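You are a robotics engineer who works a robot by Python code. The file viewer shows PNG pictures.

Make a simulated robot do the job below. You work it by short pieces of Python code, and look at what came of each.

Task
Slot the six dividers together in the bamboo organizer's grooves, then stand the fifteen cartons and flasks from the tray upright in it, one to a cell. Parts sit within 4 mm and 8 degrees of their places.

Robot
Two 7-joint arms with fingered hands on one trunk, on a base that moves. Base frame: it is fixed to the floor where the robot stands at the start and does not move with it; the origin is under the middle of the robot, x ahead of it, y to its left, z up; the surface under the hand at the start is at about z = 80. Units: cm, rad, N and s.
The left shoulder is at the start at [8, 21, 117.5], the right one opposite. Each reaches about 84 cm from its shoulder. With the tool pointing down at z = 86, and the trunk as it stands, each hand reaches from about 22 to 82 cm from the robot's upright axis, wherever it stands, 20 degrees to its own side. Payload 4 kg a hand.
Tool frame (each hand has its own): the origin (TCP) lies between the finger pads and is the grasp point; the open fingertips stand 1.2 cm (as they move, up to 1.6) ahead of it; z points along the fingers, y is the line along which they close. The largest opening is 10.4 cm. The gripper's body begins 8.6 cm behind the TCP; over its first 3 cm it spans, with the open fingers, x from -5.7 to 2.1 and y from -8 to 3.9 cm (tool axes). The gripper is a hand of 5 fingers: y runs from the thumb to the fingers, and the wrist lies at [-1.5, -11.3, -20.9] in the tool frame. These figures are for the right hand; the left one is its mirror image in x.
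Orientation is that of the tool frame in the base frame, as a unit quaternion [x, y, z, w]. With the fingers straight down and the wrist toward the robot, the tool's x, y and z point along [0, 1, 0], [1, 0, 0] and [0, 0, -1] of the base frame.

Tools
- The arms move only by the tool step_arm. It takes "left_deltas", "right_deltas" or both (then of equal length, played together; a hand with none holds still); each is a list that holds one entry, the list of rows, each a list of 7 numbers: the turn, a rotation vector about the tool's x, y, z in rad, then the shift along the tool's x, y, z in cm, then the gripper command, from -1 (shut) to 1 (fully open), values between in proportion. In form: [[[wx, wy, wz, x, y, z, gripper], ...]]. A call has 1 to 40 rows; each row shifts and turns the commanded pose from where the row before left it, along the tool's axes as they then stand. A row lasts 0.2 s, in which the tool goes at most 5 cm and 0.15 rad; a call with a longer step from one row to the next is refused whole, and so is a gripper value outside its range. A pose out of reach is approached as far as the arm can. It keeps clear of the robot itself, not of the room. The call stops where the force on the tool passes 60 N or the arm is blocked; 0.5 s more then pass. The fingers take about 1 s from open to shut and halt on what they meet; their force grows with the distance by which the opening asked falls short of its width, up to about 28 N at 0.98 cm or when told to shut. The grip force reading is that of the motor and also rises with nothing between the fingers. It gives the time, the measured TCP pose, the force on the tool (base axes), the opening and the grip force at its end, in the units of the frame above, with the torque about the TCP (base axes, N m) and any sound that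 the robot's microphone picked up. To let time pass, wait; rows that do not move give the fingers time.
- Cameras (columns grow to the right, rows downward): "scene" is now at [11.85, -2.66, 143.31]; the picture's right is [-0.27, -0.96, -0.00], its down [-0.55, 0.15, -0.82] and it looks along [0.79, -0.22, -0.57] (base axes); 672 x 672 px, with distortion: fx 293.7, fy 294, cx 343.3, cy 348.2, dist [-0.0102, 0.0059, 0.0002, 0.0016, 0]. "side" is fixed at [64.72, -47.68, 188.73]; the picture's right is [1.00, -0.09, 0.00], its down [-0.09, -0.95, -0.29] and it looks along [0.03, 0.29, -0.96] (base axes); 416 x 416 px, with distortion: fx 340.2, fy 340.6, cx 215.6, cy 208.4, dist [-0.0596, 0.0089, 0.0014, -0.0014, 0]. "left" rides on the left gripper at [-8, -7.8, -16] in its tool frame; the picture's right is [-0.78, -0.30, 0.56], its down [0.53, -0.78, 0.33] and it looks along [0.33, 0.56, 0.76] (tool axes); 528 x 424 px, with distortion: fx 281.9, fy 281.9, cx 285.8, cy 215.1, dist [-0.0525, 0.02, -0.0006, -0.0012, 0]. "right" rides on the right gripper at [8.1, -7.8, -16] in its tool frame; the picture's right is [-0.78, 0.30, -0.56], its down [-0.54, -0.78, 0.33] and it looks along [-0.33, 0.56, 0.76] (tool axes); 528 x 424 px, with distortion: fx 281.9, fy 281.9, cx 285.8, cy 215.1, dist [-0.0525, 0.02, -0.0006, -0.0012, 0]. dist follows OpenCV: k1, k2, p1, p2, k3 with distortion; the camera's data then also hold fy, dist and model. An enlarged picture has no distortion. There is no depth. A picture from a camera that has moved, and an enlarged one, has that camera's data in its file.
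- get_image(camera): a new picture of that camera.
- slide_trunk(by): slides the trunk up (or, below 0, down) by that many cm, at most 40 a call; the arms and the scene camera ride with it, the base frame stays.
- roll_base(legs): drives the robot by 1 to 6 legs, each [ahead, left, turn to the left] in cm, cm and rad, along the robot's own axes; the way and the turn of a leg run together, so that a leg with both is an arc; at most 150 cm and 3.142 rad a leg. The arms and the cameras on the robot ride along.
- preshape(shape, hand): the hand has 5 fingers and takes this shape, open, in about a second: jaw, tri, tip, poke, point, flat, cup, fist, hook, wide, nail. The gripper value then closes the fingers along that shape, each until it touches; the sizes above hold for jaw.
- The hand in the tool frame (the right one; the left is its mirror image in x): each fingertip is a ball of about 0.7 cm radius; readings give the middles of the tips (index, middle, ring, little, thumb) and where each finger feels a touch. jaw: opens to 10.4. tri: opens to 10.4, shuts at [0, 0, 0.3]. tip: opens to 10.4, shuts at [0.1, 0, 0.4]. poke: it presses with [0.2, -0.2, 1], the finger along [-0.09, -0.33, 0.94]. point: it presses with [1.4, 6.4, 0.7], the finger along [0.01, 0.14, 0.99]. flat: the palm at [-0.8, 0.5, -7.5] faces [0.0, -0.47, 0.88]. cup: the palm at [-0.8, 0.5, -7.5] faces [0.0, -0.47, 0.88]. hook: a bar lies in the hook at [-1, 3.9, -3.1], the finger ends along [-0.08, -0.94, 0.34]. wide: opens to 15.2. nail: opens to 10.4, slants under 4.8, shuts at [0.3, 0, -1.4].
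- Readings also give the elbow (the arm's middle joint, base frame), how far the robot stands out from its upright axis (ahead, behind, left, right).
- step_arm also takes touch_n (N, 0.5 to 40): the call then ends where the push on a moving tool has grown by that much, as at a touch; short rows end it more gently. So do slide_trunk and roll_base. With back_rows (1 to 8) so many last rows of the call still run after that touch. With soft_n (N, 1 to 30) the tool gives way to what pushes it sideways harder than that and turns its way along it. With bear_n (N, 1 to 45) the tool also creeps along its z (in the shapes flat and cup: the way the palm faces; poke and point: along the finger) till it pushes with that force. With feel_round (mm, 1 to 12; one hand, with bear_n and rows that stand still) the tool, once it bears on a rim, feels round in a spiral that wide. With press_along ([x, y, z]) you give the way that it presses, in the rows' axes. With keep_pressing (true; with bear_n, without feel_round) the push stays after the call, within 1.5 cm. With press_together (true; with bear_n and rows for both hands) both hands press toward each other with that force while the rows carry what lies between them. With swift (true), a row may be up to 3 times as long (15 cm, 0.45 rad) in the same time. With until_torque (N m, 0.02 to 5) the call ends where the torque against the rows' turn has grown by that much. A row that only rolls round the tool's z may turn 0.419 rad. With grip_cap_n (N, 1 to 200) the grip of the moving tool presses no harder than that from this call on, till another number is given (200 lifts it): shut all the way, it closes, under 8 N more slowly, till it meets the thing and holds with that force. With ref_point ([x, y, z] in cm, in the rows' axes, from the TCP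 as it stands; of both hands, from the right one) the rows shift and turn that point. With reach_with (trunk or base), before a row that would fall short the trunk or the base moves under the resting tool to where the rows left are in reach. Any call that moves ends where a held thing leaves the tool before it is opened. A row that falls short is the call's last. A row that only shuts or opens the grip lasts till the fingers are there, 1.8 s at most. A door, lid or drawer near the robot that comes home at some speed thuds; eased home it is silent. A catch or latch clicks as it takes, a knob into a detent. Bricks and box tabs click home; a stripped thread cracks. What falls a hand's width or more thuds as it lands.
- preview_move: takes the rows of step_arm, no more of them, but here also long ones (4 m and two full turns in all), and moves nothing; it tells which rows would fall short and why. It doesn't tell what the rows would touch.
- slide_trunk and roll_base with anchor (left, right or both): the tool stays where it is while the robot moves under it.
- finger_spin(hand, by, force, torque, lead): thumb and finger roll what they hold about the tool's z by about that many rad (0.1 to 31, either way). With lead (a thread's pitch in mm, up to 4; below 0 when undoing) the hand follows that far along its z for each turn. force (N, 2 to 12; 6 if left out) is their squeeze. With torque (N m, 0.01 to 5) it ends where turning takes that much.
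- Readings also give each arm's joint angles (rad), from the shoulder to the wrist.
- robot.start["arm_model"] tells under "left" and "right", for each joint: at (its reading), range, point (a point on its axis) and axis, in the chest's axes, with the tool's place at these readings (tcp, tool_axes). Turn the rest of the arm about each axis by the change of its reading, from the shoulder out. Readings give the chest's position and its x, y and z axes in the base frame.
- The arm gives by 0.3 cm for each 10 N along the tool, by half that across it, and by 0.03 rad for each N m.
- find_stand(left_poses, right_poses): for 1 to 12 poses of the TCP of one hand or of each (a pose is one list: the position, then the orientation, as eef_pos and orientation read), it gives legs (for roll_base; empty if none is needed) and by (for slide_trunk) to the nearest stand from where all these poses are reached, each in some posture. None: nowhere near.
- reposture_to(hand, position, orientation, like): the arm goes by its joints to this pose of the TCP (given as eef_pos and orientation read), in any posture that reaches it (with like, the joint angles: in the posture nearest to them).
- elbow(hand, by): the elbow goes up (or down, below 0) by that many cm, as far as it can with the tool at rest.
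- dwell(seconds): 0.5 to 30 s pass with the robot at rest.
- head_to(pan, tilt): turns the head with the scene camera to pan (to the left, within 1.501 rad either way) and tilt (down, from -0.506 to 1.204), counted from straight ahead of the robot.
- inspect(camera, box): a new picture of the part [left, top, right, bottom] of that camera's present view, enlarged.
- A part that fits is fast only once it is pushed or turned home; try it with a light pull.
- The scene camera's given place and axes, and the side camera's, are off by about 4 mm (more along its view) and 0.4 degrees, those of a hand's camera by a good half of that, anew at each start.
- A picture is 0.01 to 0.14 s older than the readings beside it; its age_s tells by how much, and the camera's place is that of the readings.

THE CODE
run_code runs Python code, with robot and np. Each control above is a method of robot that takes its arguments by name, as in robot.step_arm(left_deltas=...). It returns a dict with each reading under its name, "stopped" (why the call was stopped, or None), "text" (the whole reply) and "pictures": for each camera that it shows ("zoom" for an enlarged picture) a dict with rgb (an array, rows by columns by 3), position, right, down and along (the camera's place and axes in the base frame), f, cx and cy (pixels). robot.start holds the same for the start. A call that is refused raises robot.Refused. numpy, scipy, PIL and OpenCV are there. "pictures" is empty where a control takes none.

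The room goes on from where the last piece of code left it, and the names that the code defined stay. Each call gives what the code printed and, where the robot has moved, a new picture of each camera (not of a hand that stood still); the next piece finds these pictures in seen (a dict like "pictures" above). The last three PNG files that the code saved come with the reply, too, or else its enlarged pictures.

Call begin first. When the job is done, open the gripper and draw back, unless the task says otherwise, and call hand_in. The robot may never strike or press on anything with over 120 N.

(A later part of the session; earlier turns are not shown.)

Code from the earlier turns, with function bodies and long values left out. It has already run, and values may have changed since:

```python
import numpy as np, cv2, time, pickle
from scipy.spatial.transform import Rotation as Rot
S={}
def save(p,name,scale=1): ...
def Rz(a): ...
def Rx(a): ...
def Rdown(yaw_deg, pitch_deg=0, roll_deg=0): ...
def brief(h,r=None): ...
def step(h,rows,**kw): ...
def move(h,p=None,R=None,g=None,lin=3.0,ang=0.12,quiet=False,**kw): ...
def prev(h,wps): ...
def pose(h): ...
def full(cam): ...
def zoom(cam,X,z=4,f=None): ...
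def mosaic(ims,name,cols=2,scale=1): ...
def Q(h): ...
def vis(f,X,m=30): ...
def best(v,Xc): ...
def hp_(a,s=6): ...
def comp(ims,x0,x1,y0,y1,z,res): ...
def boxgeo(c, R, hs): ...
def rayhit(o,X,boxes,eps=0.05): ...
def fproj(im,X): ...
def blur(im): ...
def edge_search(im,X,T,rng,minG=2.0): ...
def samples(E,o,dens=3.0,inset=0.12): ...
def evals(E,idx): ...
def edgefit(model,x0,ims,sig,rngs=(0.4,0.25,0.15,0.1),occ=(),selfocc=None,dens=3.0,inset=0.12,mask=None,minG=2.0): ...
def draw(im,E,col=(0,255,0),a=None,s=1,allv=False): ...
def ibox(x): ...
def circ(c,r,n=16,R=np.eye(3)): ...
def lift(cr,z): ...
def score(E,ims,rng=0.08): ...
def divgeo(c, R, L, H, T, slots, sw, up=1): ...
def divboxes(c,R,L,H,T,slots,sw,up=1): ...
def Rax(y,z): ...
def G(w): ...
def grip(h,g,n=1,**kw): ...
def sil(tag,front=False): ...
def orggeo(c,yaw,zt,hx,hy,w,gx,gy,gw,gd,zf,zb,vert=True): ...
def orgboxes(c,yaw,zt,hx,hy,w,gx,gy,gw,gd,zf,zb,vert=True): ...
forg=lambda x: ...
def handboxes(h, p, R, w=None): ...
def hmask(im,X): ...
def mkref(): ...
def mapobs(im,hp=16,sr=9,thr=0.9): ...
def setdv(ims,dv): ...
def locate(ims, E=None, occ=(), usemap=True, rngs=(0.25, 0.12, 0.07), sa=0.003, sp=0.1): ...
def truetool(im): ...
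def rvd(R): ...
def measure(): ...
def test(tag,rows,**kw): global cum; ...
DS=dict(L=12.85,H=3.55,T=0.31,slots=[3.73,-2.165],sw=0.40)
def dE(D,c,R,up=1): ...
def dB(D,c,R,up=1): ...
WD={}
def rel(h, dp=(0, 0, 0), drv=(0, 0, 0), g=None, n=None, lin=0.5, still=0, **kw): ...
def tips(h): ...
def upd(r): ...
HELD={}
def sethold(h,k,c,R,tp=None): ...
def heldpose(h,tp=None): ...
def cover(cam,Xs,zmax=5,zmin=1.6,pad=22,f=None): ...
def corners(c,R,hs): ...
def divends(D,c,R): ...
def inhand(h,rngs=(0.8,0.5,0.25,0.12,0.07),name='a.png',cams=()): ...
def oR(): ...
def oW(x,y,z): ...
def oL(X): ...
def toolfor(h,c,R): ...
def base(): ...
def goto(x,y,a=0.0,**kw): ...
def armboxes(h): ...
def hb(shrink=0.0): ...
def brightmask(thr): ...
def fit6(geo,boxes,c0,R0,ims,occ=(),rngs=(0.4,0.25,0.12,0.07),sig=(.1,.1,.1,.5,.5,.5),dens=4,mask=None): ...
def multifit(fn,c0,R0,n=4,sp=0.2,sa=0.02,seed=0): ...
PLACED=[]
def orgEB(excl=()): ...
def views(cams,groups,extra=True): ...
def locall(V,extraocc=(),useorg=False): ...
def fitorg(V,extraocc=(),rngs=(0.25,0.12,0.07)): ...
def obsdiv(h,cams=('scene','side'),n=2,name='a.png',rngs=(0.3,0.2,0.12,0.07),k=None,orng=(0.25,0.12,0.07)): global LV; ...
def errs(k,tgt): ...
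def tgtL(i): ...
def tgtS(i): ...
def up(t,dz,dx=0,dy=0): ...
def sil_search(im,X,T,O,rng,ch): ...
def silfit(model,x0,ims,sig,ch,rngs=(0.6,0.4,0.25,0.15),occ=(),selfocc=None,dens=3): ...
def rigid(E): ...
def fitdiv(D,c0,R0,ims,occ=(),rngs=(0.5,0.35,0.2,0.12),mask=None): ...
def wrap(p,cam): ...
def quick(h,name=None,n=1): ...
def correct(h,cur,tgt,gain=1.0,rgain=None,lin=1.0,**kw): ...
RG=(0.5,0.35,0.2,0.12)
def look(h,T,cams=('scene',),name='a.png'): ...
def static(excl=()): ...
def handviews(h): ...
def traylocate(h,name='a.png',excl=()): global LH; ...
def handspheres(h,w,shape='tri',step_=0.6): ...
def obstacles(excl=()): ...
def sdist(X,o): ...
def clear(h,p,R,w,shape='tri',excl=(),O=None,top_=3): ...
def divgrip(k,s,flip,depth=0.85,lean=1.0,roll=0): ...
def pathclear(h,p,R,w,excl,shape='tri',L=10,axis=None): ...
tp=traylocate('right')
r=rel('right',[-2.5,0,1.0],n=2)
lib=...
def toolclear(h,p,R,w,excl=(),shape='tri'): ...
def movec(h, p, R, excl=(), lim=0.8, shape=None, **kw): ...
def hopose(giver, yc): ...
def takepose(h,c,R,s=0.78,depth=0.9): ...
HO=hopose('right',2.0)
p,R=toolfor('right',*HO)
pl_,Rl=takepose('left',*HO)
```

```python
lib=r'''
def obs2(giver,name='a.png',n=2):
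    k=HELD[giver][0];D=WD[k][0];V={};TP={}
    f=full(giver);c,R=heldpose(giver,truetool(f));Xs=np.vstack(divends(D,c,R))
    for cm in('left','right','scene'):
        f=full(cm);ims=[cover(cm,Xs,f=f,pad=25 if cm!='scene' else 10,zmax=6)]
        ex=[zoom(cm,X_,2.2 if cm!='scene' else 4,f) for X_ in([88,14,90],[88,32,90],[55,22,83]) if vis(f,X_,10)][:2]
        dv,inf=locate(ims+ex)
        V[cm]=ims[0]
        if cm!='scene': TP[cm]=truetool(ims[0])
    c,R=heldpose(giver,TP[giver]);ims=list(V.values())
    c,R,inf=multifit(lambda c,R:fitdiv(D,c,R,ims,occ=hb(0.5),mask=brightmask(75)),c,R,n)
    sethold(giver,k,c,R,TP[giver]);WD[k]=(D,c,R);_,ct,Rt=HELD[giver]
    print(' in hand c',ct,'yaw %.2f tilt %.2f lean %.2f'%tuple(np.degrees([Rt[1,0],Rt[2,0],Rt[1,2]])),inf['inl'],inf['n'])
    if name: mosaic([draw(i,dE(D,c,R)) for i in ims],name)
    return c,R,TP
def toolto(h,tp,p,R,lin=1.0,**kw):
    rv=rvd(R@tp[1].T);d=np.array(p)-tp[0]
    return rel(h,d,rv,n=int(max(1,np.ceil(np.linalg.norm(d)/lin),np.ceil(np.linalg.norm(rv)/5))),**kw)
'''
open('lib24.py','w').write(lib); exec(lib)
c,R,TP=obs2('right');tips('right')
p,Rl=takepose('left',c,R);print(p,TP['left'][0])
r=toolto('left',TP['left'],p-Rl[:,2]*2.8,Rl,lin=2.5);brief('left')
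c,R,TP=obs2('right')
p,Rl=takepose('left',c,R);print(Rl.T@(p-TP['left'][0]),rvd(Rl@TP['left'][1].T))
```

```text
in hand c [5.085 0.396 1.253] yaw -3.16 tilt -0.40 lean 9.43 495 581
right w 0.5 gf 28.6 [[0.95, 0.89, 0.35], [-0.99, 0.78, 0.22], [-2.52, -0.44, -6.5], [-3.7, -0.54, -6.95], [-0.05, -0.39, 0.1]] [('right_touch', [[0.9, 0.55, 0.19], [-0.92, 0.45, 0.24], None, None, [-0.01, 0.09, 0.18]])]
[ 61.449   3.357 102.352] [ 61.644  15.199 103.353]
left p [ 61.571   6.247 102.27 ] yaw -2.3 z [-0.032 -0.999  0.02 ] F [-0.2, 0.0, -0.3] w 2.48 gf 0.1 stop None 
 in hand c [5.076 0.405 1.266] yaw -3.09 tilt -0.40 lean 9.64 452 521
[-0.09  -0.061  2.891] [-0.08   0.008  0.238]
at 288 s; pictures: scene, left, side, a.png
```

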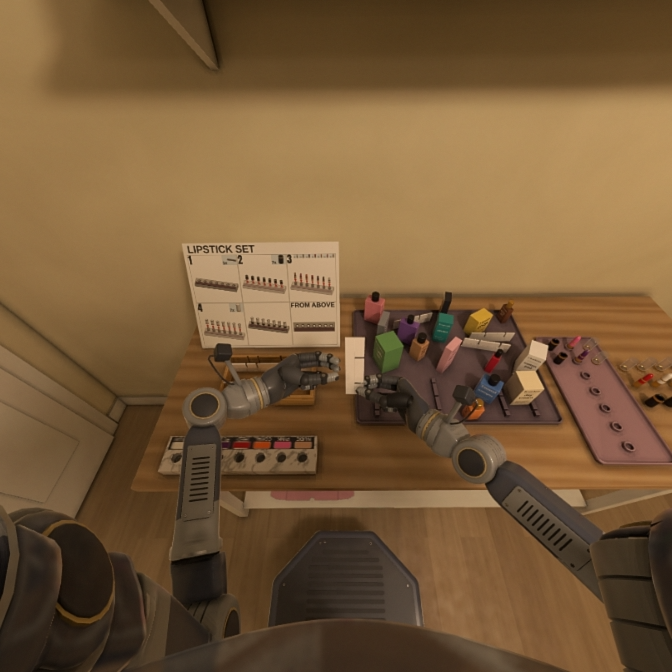

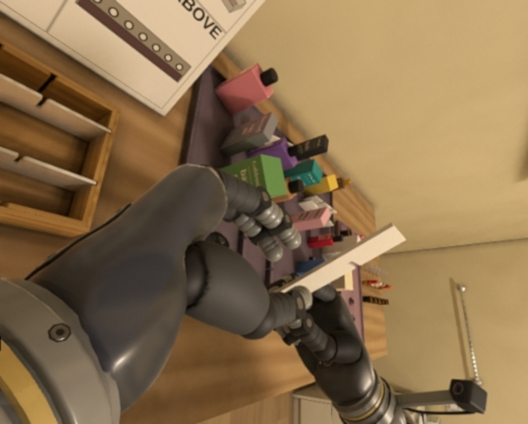

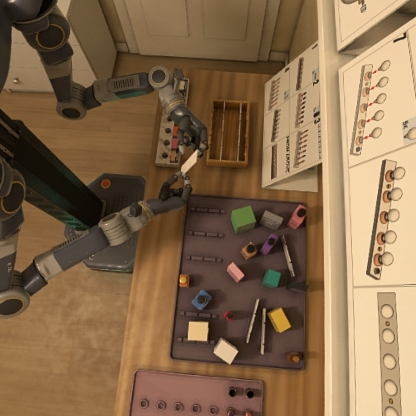

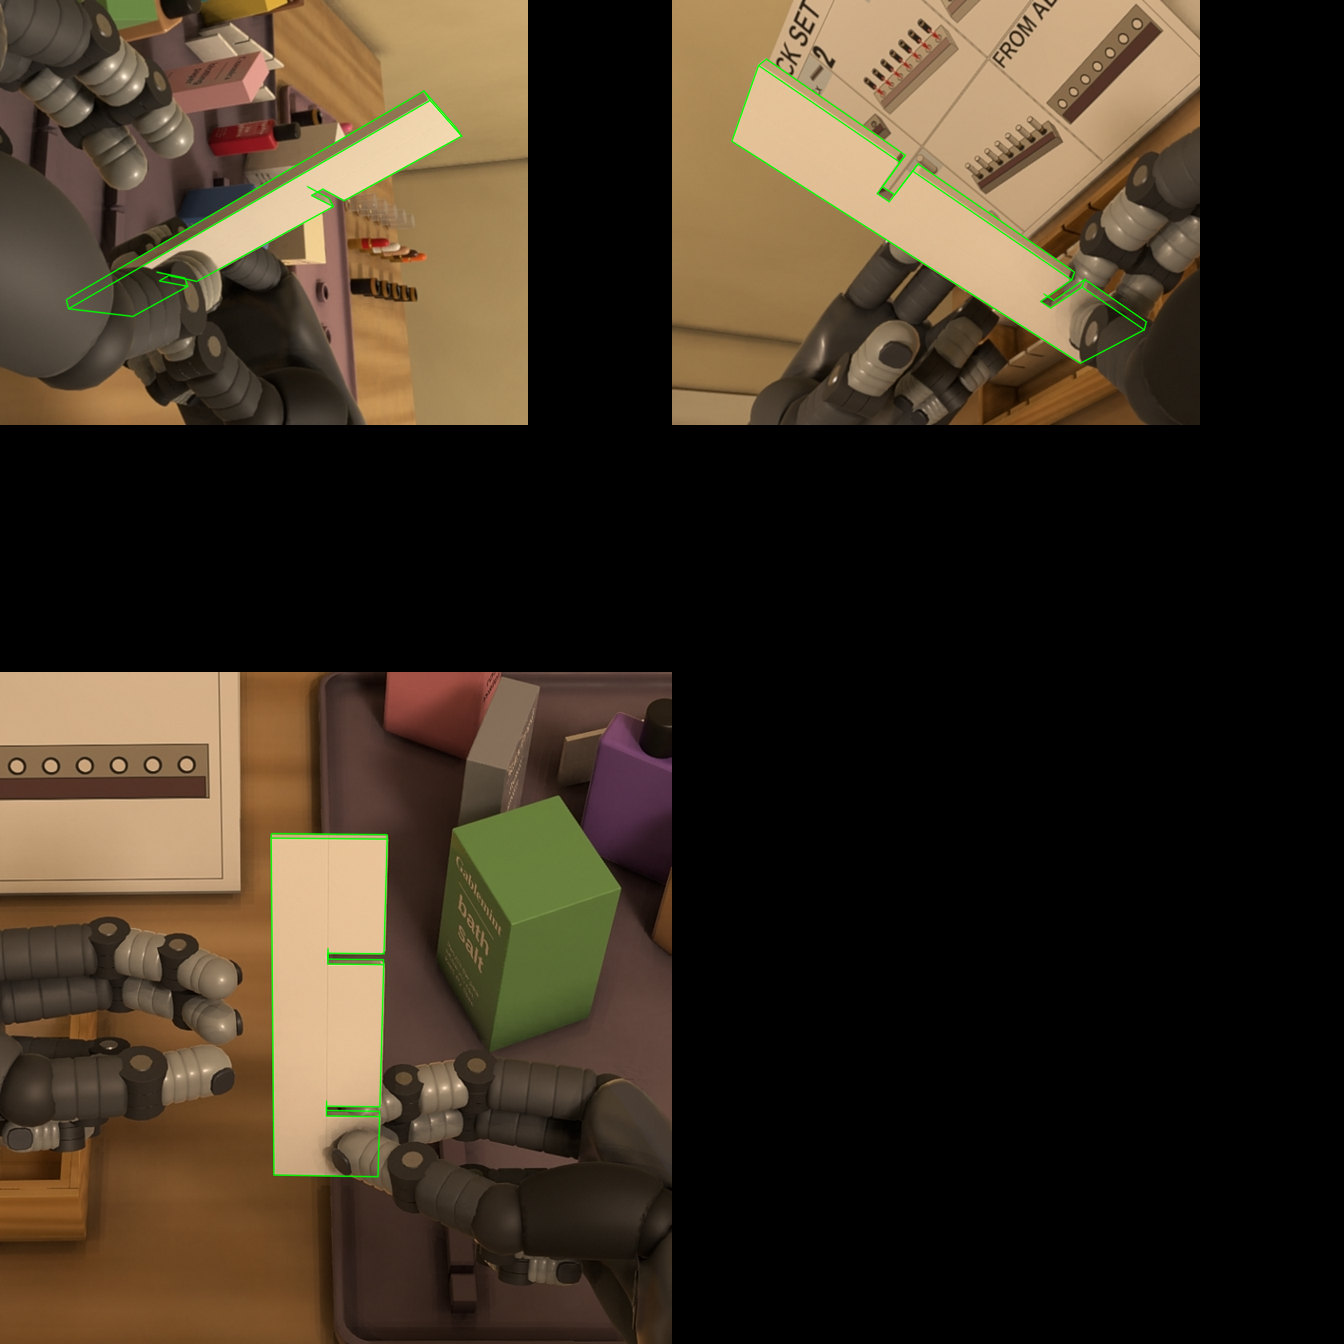

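```python
r=toolto('left',TP['left'],p,Rl,lin=1.5,touch_n=3);brief('left')
if not r['stopped']:
    r=step('left',[[0]*6+[G(w)] for w in(1.6,0.9)]+[[0]*6+[-1]]*2);tips('left');brief('left');brief('right');tips('right')
    c,R,TP=obs2('right')
    sethold('left','S1',c,R,TP['left']);print(HELD['left'])
```

```text
left p [ 61.539   3.144 102.41 ] yaw -2.0 z [-0.026 -0.999  0.017] F [0.6, -0.1, -0.3] w 2.48 gf 0.0 stop None 
left w 0.71 gf 28.2 [[-0.66, 0.93, 0.22], [0.91, 0.82, 0.18], [2.51, -0.76, -6.32], [3.59, -0.7, -6.8], [-0.09, -0.39, 0.0]] [('left_touch', [[-0.62, 0.49, 0.29], [0.81, 0.44, 0.17], None, None, [-0.07, 0.24, 0.02]])]
left p [ 61.575   3.171 102.44 ] yaw -1.8 z [-0.024 -1.     0.019] F [0.9, -0.1, 0.4] w 0.71 gf 28.2 stop None 
right p [59.235  0.778 98.43 ] yaw -12.3 z [ 0.184  0.98  -0.08 ] F [-1.0, 0.3, 0.3] w 0.57 gf 28.1 stop None 
right w 0.57 gf 28.1 [[0.51, 0.84, 0.31], [-1.06, 0.59, 0.17], [-2.52, -0.44, -6.5], [-3.7, -0.54, -6.95], [0.04, -0.36, 0.11]] [('right_touch', [[0.57, 0.44, 0.24], [-0.99, 0.31, 0.11], None, None, [-0.07, 0.07, 0.14]])]
 in hand c [4.89  0.761 1.483] yaw -6.93 tilt -3.18 lean 6.63 386 495
('S1', array([-0.431,  0.276,  1.144]), array([[ 0.996,  0.074, -0.041],
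       [-0.076,  0.995, -0.062],
       [ 0.036,  0.064,  0.997]]))
at 291 s; pictures: scene, left, side, a.png
```

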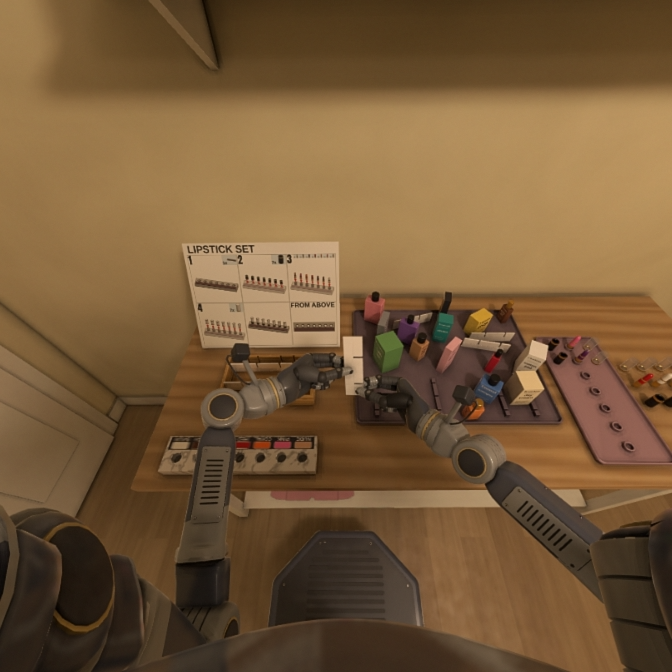

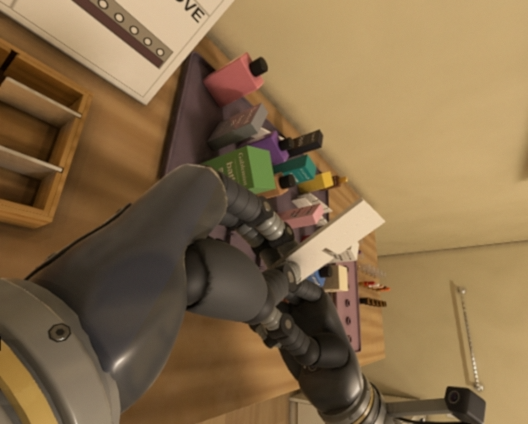

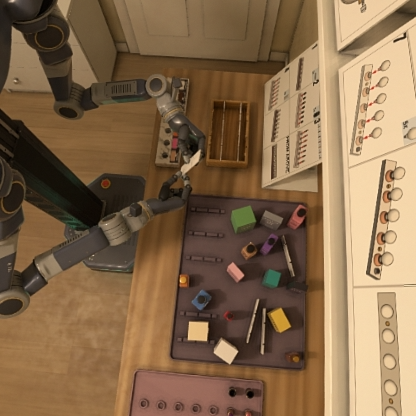

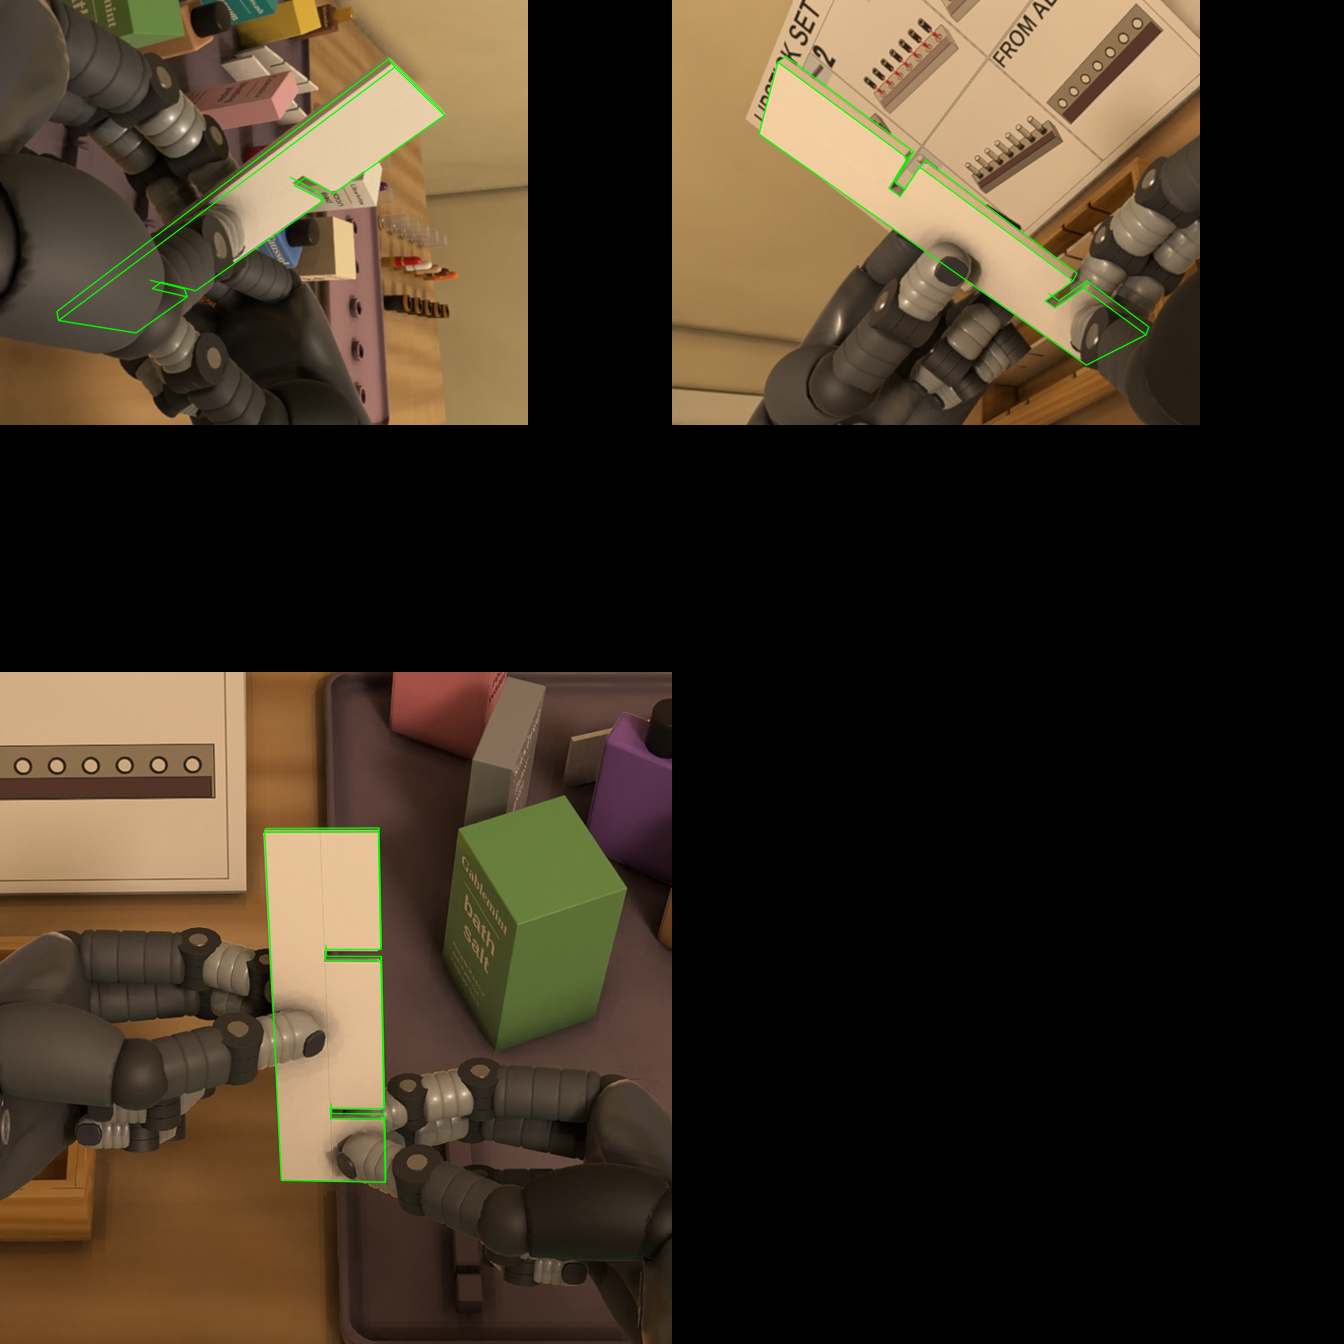

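```python
r=grip('right',G(2.5),2);tips('right');tips('left');del HELD['right']
p,R=pose('right');r=move('right',p-R[:,2]*8,R,lin=2,quiet=True)
quick('left')
T=tgtS(0)
p,R=toolfor('left',*up(T,6.5));print(p,R)
print(prev('left',[(p+[-4,0,9],R),(p,R)])['text'][:60])
movec('left',p+[-4,0,9],R,lin=2,ang=0.08)
movec('right',[62,-6,100],Rdown(40),quiet=True)
quick('left')
p,R=toolfor('left',*up(T,6.0))
movec('left',p,R,lin=2)
look('left',T,cams=('scene','side','right'))
```

```text
right w 2.61 gf 0.0 [[0.9, 1.87, 0.46], [-0.88, 1.81, 0.41], [-2.49, -0.82, -5.48], [-3.67, -0.75, -6.22], [-0.12, -2.09, 0.24]] []
left w 0.67 gf 28.2 [[-0.84, 0.92, 0.25], [0.97, 0.87, 0.18], [2.48, -0.52, -6.51], [3.73, -0.44, -7.05], [-0.09, -0.39, 0.0]] [('left_touch', [[-0.79, 0.57, 0.16], [1.04, 0.38, 0.13], None, None, [-0.03, 0.14, 0.13]])]
 in hand c [-0.331  0.082  1.046] yaw -6.77 tilt -0.55 lean -6.70 140 146 gf 28.6
[72.26  31.42  90.015] [[ 0.994 -0.105 -0.008]
 [-0.105 -0.988 -0.117]
 [ 0.004  0.117 -0.993]]
every row is in reach
left fingertips at the last pose, as n
left p [68.227 31.669 98.95 ] yaw -95.8 z [-0.004 -0.118 -0.993] F [-0.3, 0.3, 0.7] w 0.69 gf 27.3 stop None 
   err [-0.033  0.248 -0.065] ang 0.39
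Traceback (most recent call last):
  File "code66", line 10, in <module>
    quick('left')
    ~~~~~^^^^^^^^
ValueError: need at least one array to concatenate
at 306 s; pictures: scene, right, left, side, 911_zoom.png, 916_zoom.png, 917_zoom.png
```

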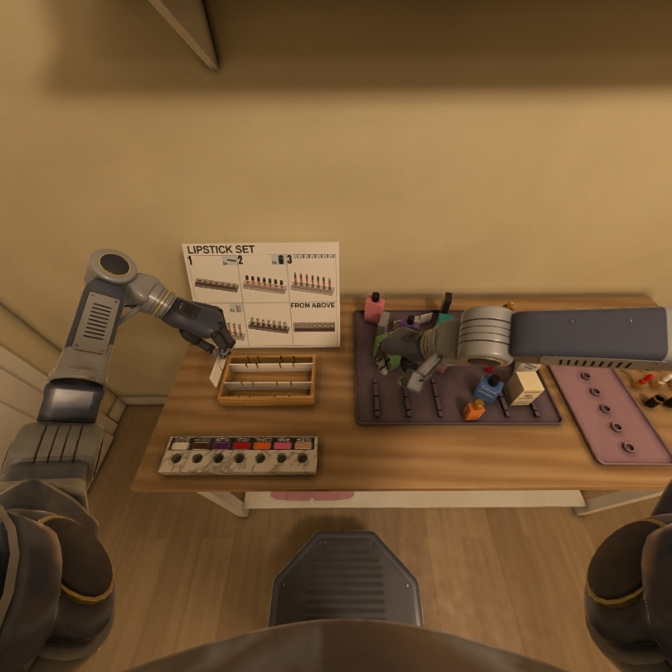

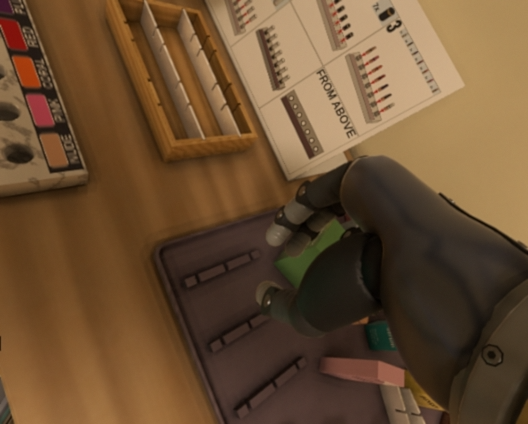

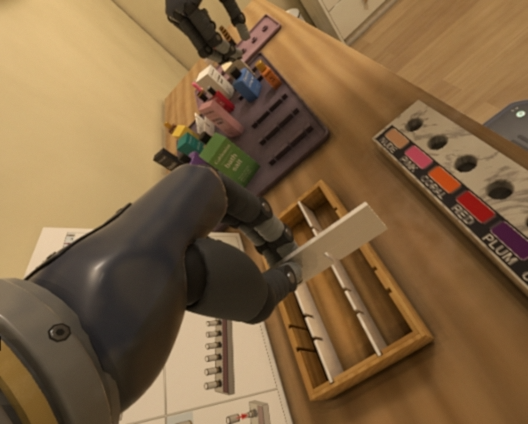

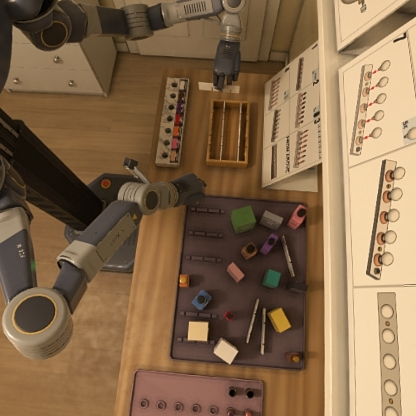

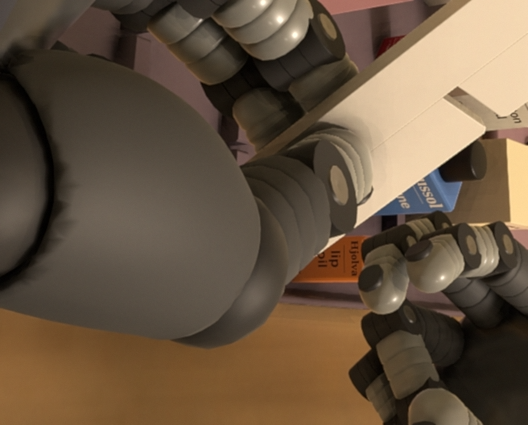

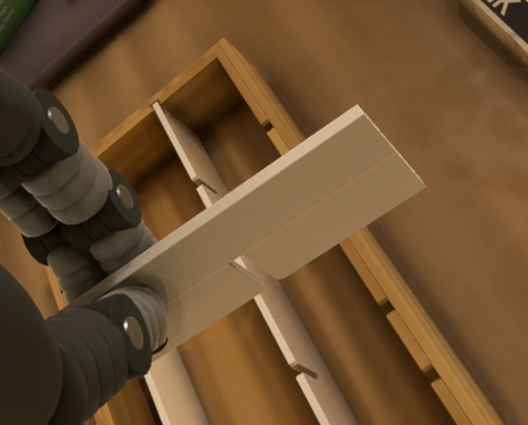

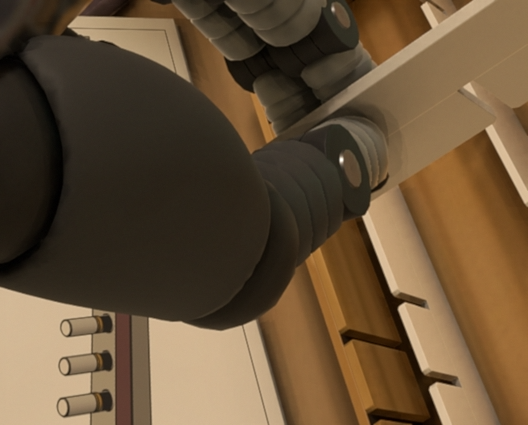

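```python
lib=r'''
def rayhit(o,X,boxes,eps=0.05):
    hid=np.zeros(len(X),bool)
    for c,R,hs in boxes:
        oo=(o-c)@R
        if (np.abs(oo)<np.array(hs)+2.0).all(): continue
        d=(X-o)@R;d=np.where(np.abs(d)<1e-9,1e-9,d)
        h=np.array(hs)-eps
        t1=(-h-oo)/d;t2=(h-oo)/d
        tn=np.minimum(t1,t2).max(1);tf=np.maximum(t1,t2).min(1)
        hid|=(tn<tf)&(tn<1)&(tf>0)
    return hid
'''
open('lib25.py','w').write(lib); exec(lib)
quick('left')
p,R=toolfor('left',*up(T,6.0))
movec('left',p,R,lin=2)
movec('right',[62,2,98],Rdown(45),quiet=True)
look('left',T,cams=('scene','side','right'))
```

```text
in hand c [-0.418  0.09   1.055] yaw -3.24 tilt -0.52 lean -8.22 193 199 gf 28.5
left p [72.433 31.425 89.67 ] yaw -92.9 z [-0.003 -0.148 -0.989] F [-0.2, -0.5, -0.6] w 0.66 gf 28.6 stop None 
   err [ 0.09  -0.049  0.155] ang 0.54
 in hand [-0.587  0.153  1.031] slip [-0.169  0.063 -0.025] [-0.73  0.57 -4.59] fit 676 744 0.01
 bottom ends, organizer axes: +end [0.006 0.437 6.088] -end [ 0.043 -0.528  6.082] rot [-0.92 -0.06  4.31]
at 309 s; pictures: scene, right, left, side
```

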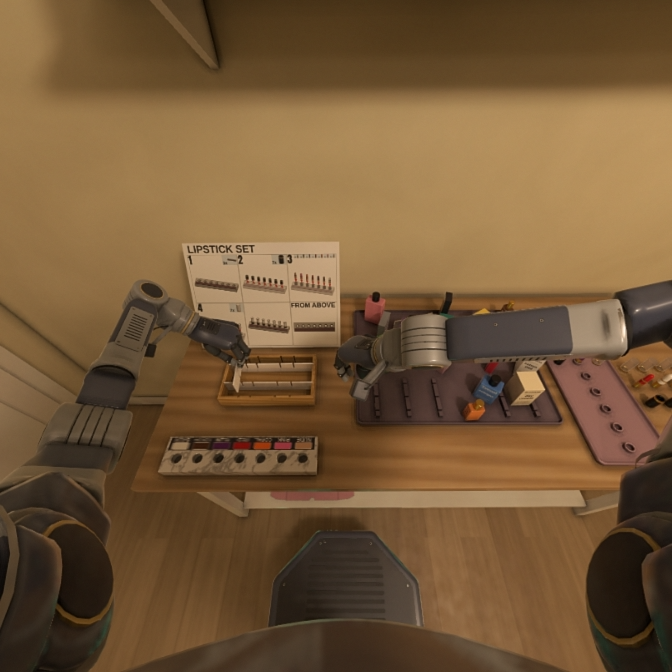

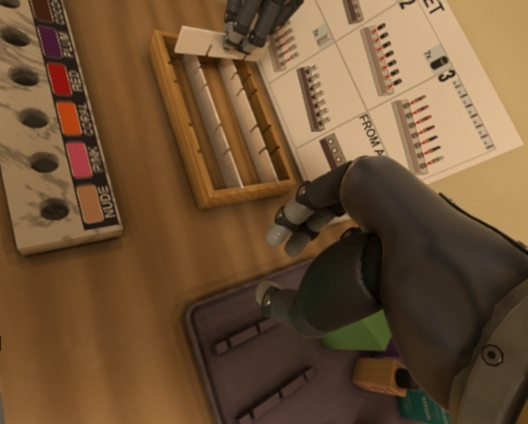

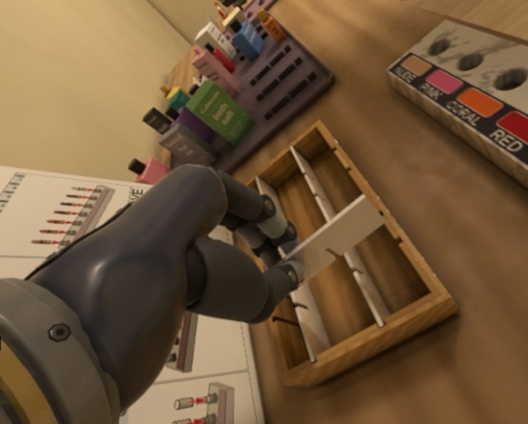

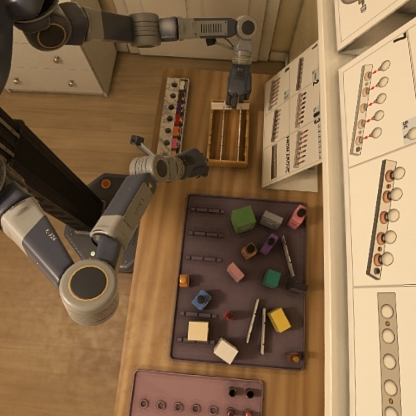

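```python
lib=r'''
def mosaic(ims,name,cols=None,scale=1):
    ims=[np.asarray(i['rgb'] if isinstance(i,dict) else i).astype(np.uint8) for i in ims]
    ims=[cv2.resize(i,None,fx=424/i.shape[0],fy=424/i.shape[0],interpolation=cv2.INTER_AREA) if i.shape[0]>424 else i for i in ims]
    cols=cols or (2 if len(ims)<=4 else 3)
    H=max(i.shape[0] for i in ims);W=max(i.shape[1] for i in ims)
    rows=(len(ims)+cols-1)//cols
    M=np.zeros((rows*H,cols*W,3),np.uint8)
    for k,i in enumerate(ims): M[(k//cols)*H:(k//cols)*H+i.shape[0],(k%cols)*W:(k%cols)*W+i.shape[1]]=i
    save(M,name,min(scale,1300/max(M.shape[:2])))
def aligndiv(h,tf,cams,first=True):
    k=HELD[h][0]
    if first: look(h,tf(),cams)
    for it in range(8):
        T=tf();D,c,R=WD[k];dz=c[2]-T[0][2]
        e,rv=errs(k,T) if False else (None,None)
        rv=rvd(R@T[1].T);big=np.linalg.norm(rv)>1.5 or np.linalg.norm((c-T[0])[:2])>0.3
        if np.linalg.norm(rv)>12: raise RuntimeError('large turn')
        correct(h,(c,R),up(T,4.5 if big else 3.85),1.0 if (big or dz>4.2) else 0.8,1.0 if (big or dz>4.2) else 0.8,lin=2)
        if S['stopped']: raise RuntimeError(S['stopped'])
        e,rv=look(h,tf(),cams)
        ax=0 if D is DS else 1
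        if np.abs(e[:,1-ax]).max()<0.06 and np.abs(e[:,ax]).max()<0.04 and e[:,2].max()<4.05 and np.abs(rv).max()<0.8: print('aligned');return True
    return False
'''
open('lib26.py','w').write(lib); exec(lib)
CM=('scene','side','right')
ok=aligndiv('left',lambda:tgtS(0),CM,first=False)
```

```text
in hand [-0.551  0.15   1.034] slip [ 0.035 -0.004  0.003] [-0.03 -1.08  1.06] fit 663 772 0.014
 bottom ends, organizer axes: +end [ 0.012 -0.245  4.431] -end [0.017 0.037 4.64 ] rot [-0.15  0.94 -1.26]
 in hand [-0.554  0.171  1.089] slip [-0.003  0.021  0.055] [ 0.11 -0.22  0.06] fit 680 765 0.008
 bottom ends, organizer axes: +end [-0.085  0.102  4.524] -end [-0.085  0.062  4.536] rot [0.51 0.06 0.18]
 in hand [-0.539  0.158  1.064] slip [ 0.016 -0.013 -0.025] [-0.07 -0.01  0.12] fit 604 763 0.012
 bottom ends, organizer axes: +end [ 0.036 -0.075  3.739] -end [0.036 0.013 3.787] rot [-0.18  0.21 -0.39]
 in hand [-0.564  0.149  1.04 ] slip [-0.025 -0.009 -0.024] [0.05 0.02 0.83] fit 684 778 0.01
 bottom ends, organizer axes: +end [ 0.014 -0.049  3.912] -end [0.015 0.126 3.822] rot [-0.13 -0.4  -0.78]
 in hand [-0.571  0.168  1.089] slip [-0.007  0.019  0.049] [ 0.1  -0.09 -0.02] fit 704 788 0.013
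 bottom ends, organizer axes: +end [0.016 0.002 3.882] -end [0.016 0.056 3.906] rot [ 0.52  0.1  -0.24]
aligned
at 312 s; pictures: scene, left, side, a.png
```

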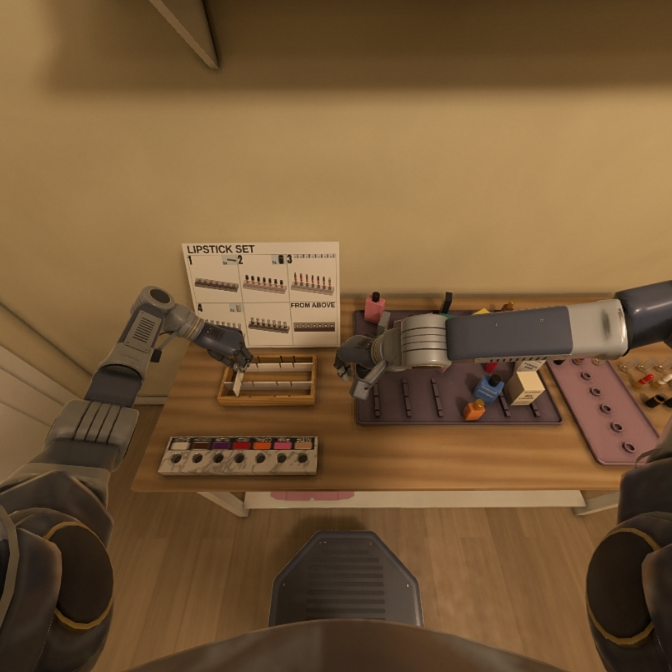

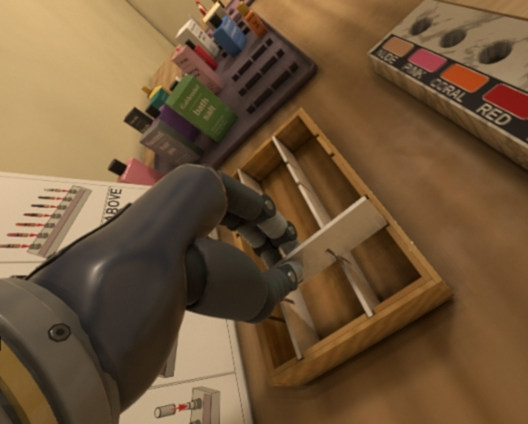

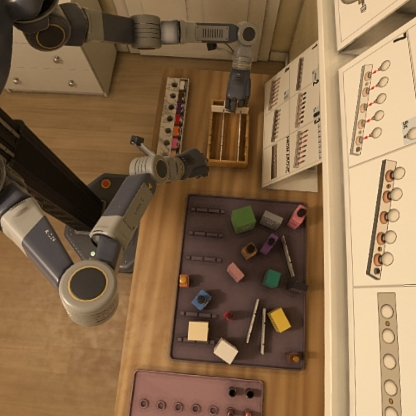

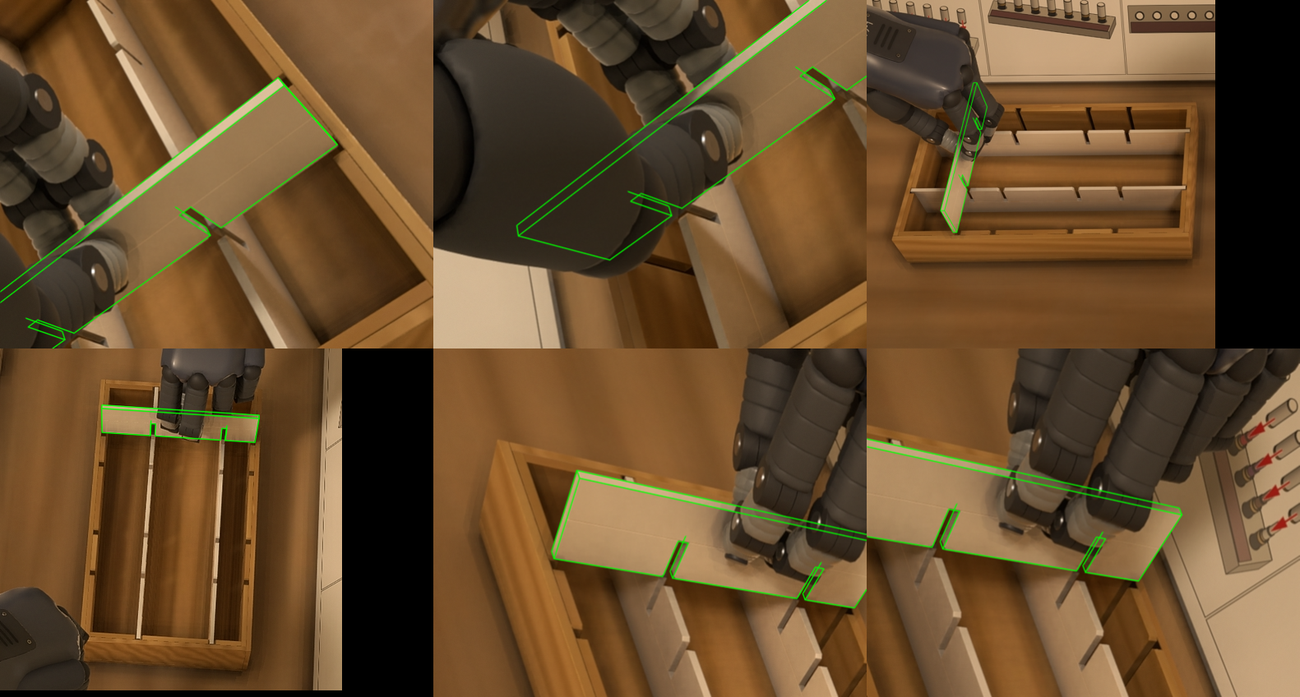

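```python
T=tgtS(0)
correct('left',WD['S1'][1:],up(T,3.1),0.7,0.7,touch_n=4);brief('left')
e,rv=look('left',tgtS(0),CM)
if e[:,2].max()<3.35:
    for dz in(0.9,0.9):
        r=rel('left',[0,0,-dz],n=1,touch_n=4);brief('left')
        if r['stopped']: break
    e,rv=look('left',tgtS(0),CM)
```

```text
left p [72.388 31.509 86.57 ] yaw -95.3 z [ 0.002 -0.136 -0.991] F [0.4, 0.4, -0.4] w 0.57 gf 28.2 stop None 
 in hand [-0.568  0.152  1.065] slip [ 0.003 -0.017 -0.024] [ 0.51 -0.06 -0.24] fit 580 640 0.01
 bottom ends, organizer axes: +end [ 0.022 -0.053  3.103] -end [ 0.022 -0.058  3.155] rot [0.51 0.23 0.02]
left p [72.323 31.477 85.79 ] yaw -95.3 z [ 0.002 -0.136 -0.991] F [-0.3, 0.6, 1.0] w 0.57 gf 27.8 stop None 
left p [72.364 31.301 85.03 ] yaw -95.3 z [ 0.002 -0.136 -0.991] F [-0.1, 0.2, -0.4] w 0.6 gf 27.8 stop None 
 in hand [-0.538  0.125  1.04 ] slip [ 0.03  -0.027 -0.025] [ 0.13  0.49 -0.02] fit 376 392 0.009
 bottom ends, organizer axes: +end [ 0.08  -0.     1.423] -end [ 0.08  -0.025  1.369] rot [ 0.53 -0.24  0.11]
at 315 s; pictures: scene, left, side, a.png
```

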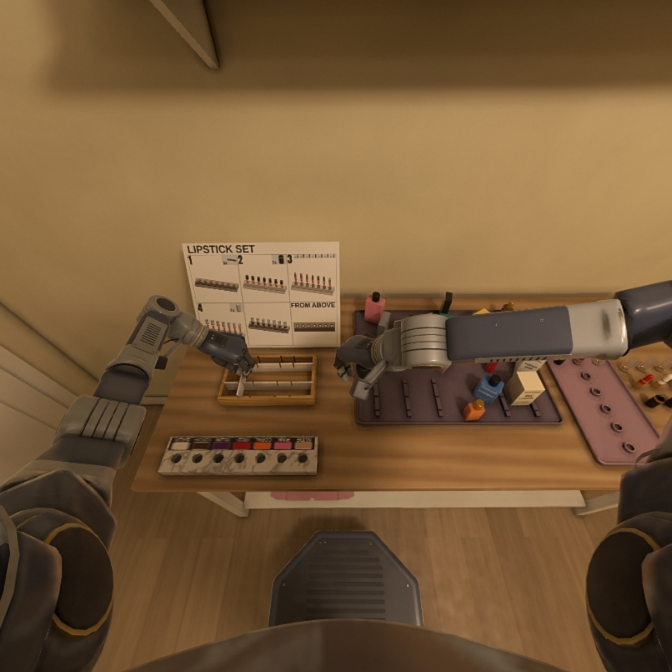

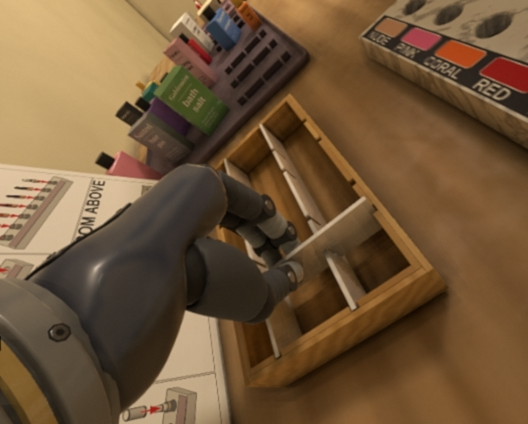

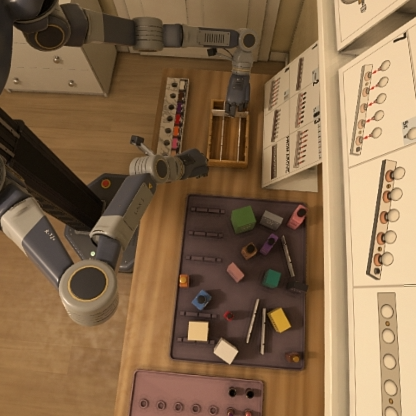

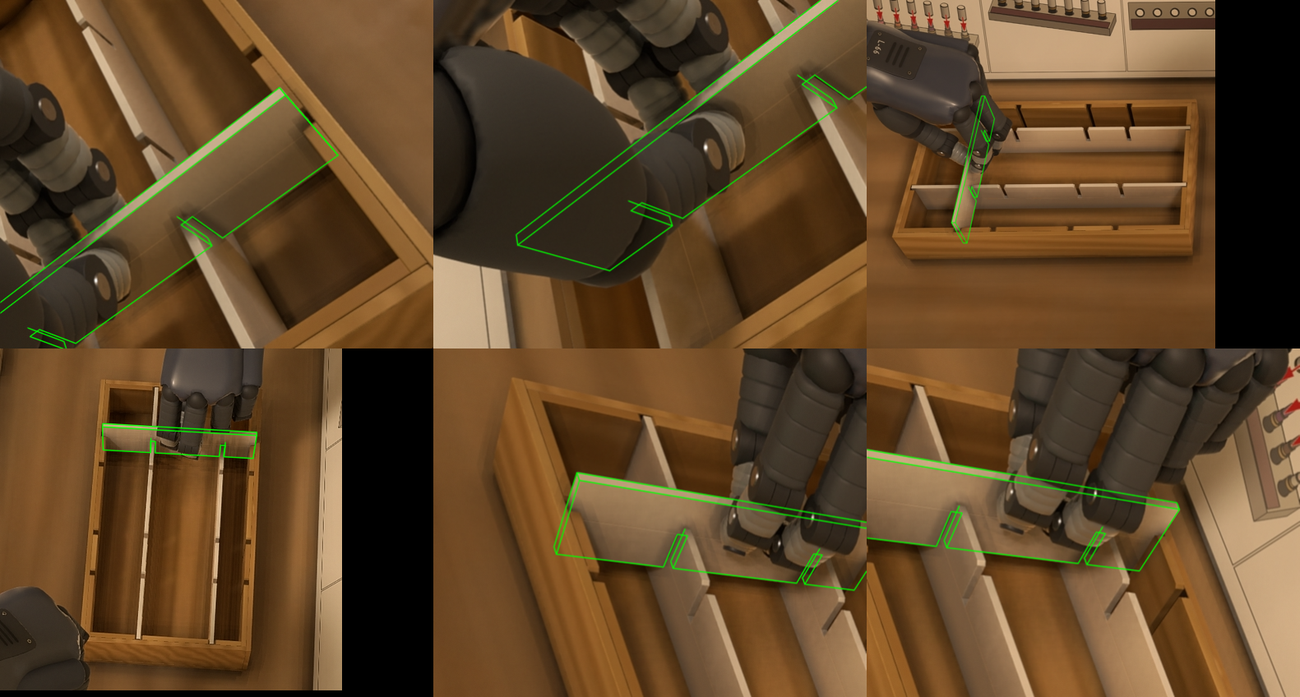

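```python
lib=r'''
def finishdiv(h,tf,cams,e,left=0.1,w=1.0):
    k=HELD[h][0]
    r=rel(h,[0,0,-e[:,2].min()+left],n=1,touch_n=4);brief(h)
    r=grip(h,G(w),2);tips(h)
    r=rel(h,[0,0,3.5],lin=1.2);brief(h)
    del HELD[h];WD[k]=(WD[k][0],*tf());PLACED.append(k)
    obsdiv(h,cams=cams,k=k,n=1,rngs=RG);return errs(k,tf())
'''
open('lib27.py','w').write(lib); exec(lib)
finishdiv('left',lambda:tgtS(0),CM,e)
```

```text
left p [72.417 31.463 83.61 ] yaw -95.1 z [ 0.002 -0.138 -0.99 ] F [0.4, 1.2, 0.3] w 0.65 gf 28.3 stop None 
left w 0.99 gf 0.0 [[-0.75, 0.98, 0.4], [0.81, 0.78, 0.19], [2.53, -0.32, -6.62], [3.75, -0.54, -7.13], [-0.22, -0.6, 0.11]] [('left_touch', [[-0.89, 0.37, 0.26], [0.74, 0.25, 0.07], None, None, [-0.04, -0.05, 0.18]])]
left p [72.333 31.59  87.11 ] yaw -95.1 z [ 0.002 -0.136 -0.991] F [-0.7, -0.6, 0.2] w 1.15 gf 0.1 stop None 
 bottom ends, organizer axes: +end [ 0.022  0.263 -0.199] -end [ 0.022  0.221 -0.282] rot [-0.82 -0.37  0.19]
at 318 s; pictures: scene, left, side, a.png
```

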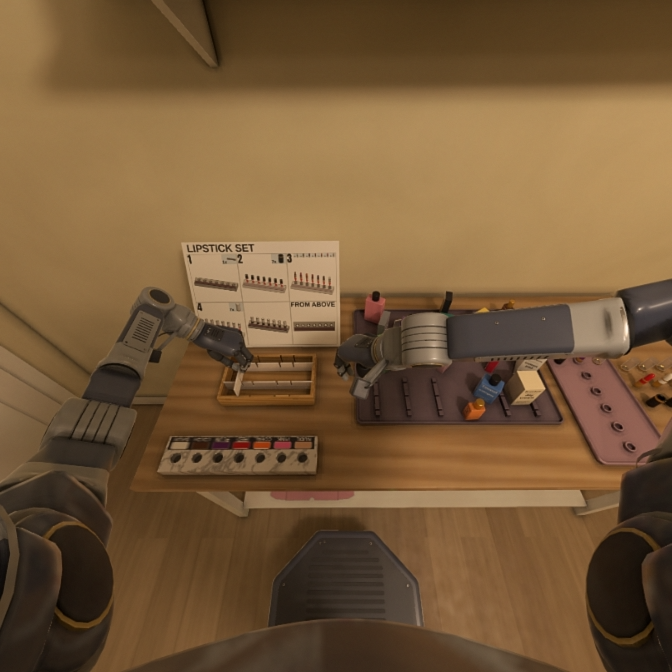

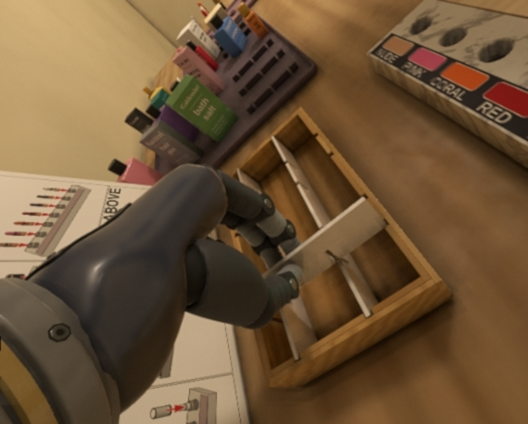

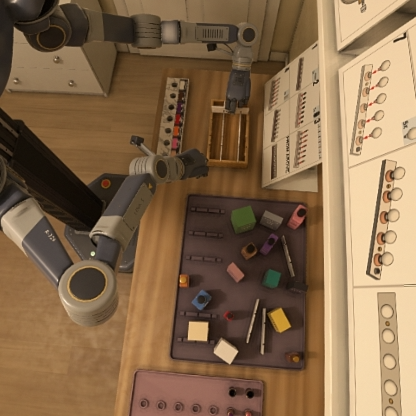

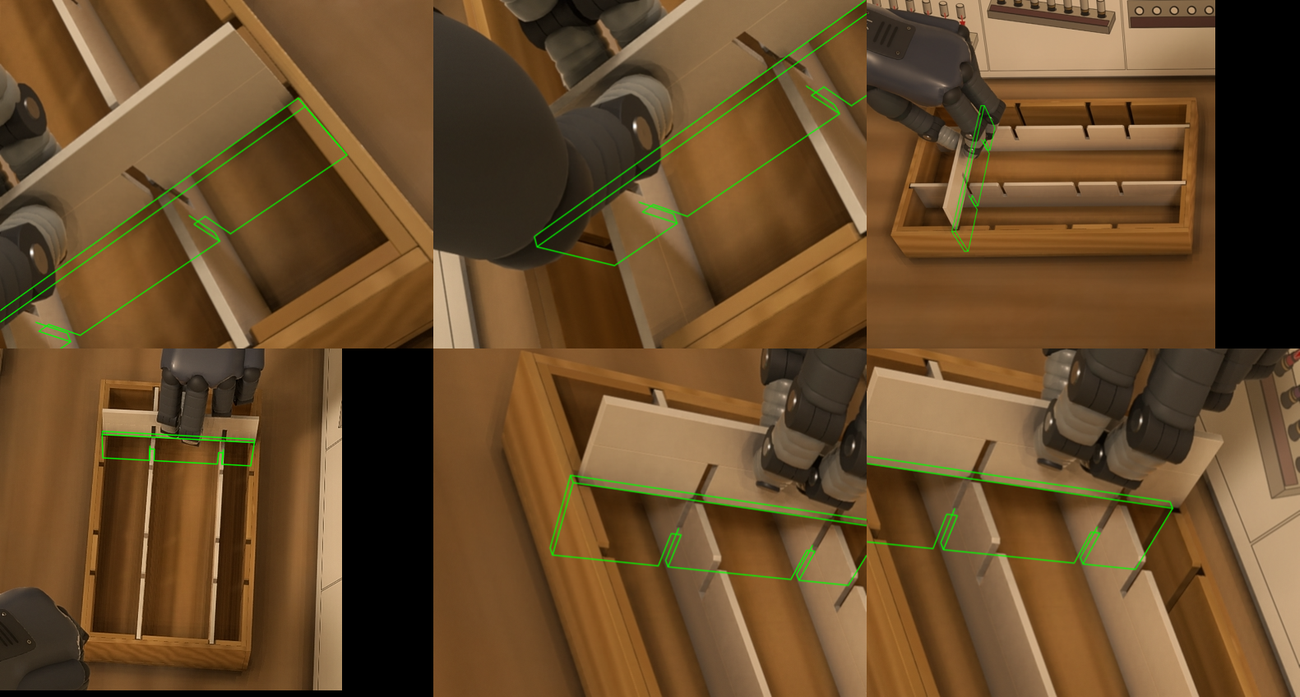

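```python
PLACED.remove('S1');tips('left')
T=tgtS(0);WD['S1']=(DS,T[0]+[0,0.15,3.45],Rx(np.radians(-5))@T[1])
obsdiv('left',cams=CM,k='S1',n=3,rngs=RG);errs('S1',T)
tp=truetool(LV['left'][0]);c,R=WD['S1'][1:];print(tp[1].T@(c-tp[0]),tp[1].T@R)
```

```text
left w 1.15 gf 0.1 [[-0.75, 0.98, 0.4], [0.81, 0.78, 0.19], [2.53, -0.32, -6.62], [3.75, -0.54, -7.13], [-0.13, -0.69, -0.02]] [('left_touch', [[-0.89, 0.4, 0.2], [0.75, 0.18, 0.13], None, None, [0.02, 0.01, 0.06]])]
 bottom ends, organizer axes: +end [0.098 0.134 3.607] -end [0.099 0.038 3.516] rot [ 1.78 -0.4   0.44]
[-0.486  0.084  1.051] [[ 0.994  0.109 -0.012]
 [-0.11   0.98  -0.166]
 [-0.007  0.167  0.986]]
at 318 s; pictures: a.png
```

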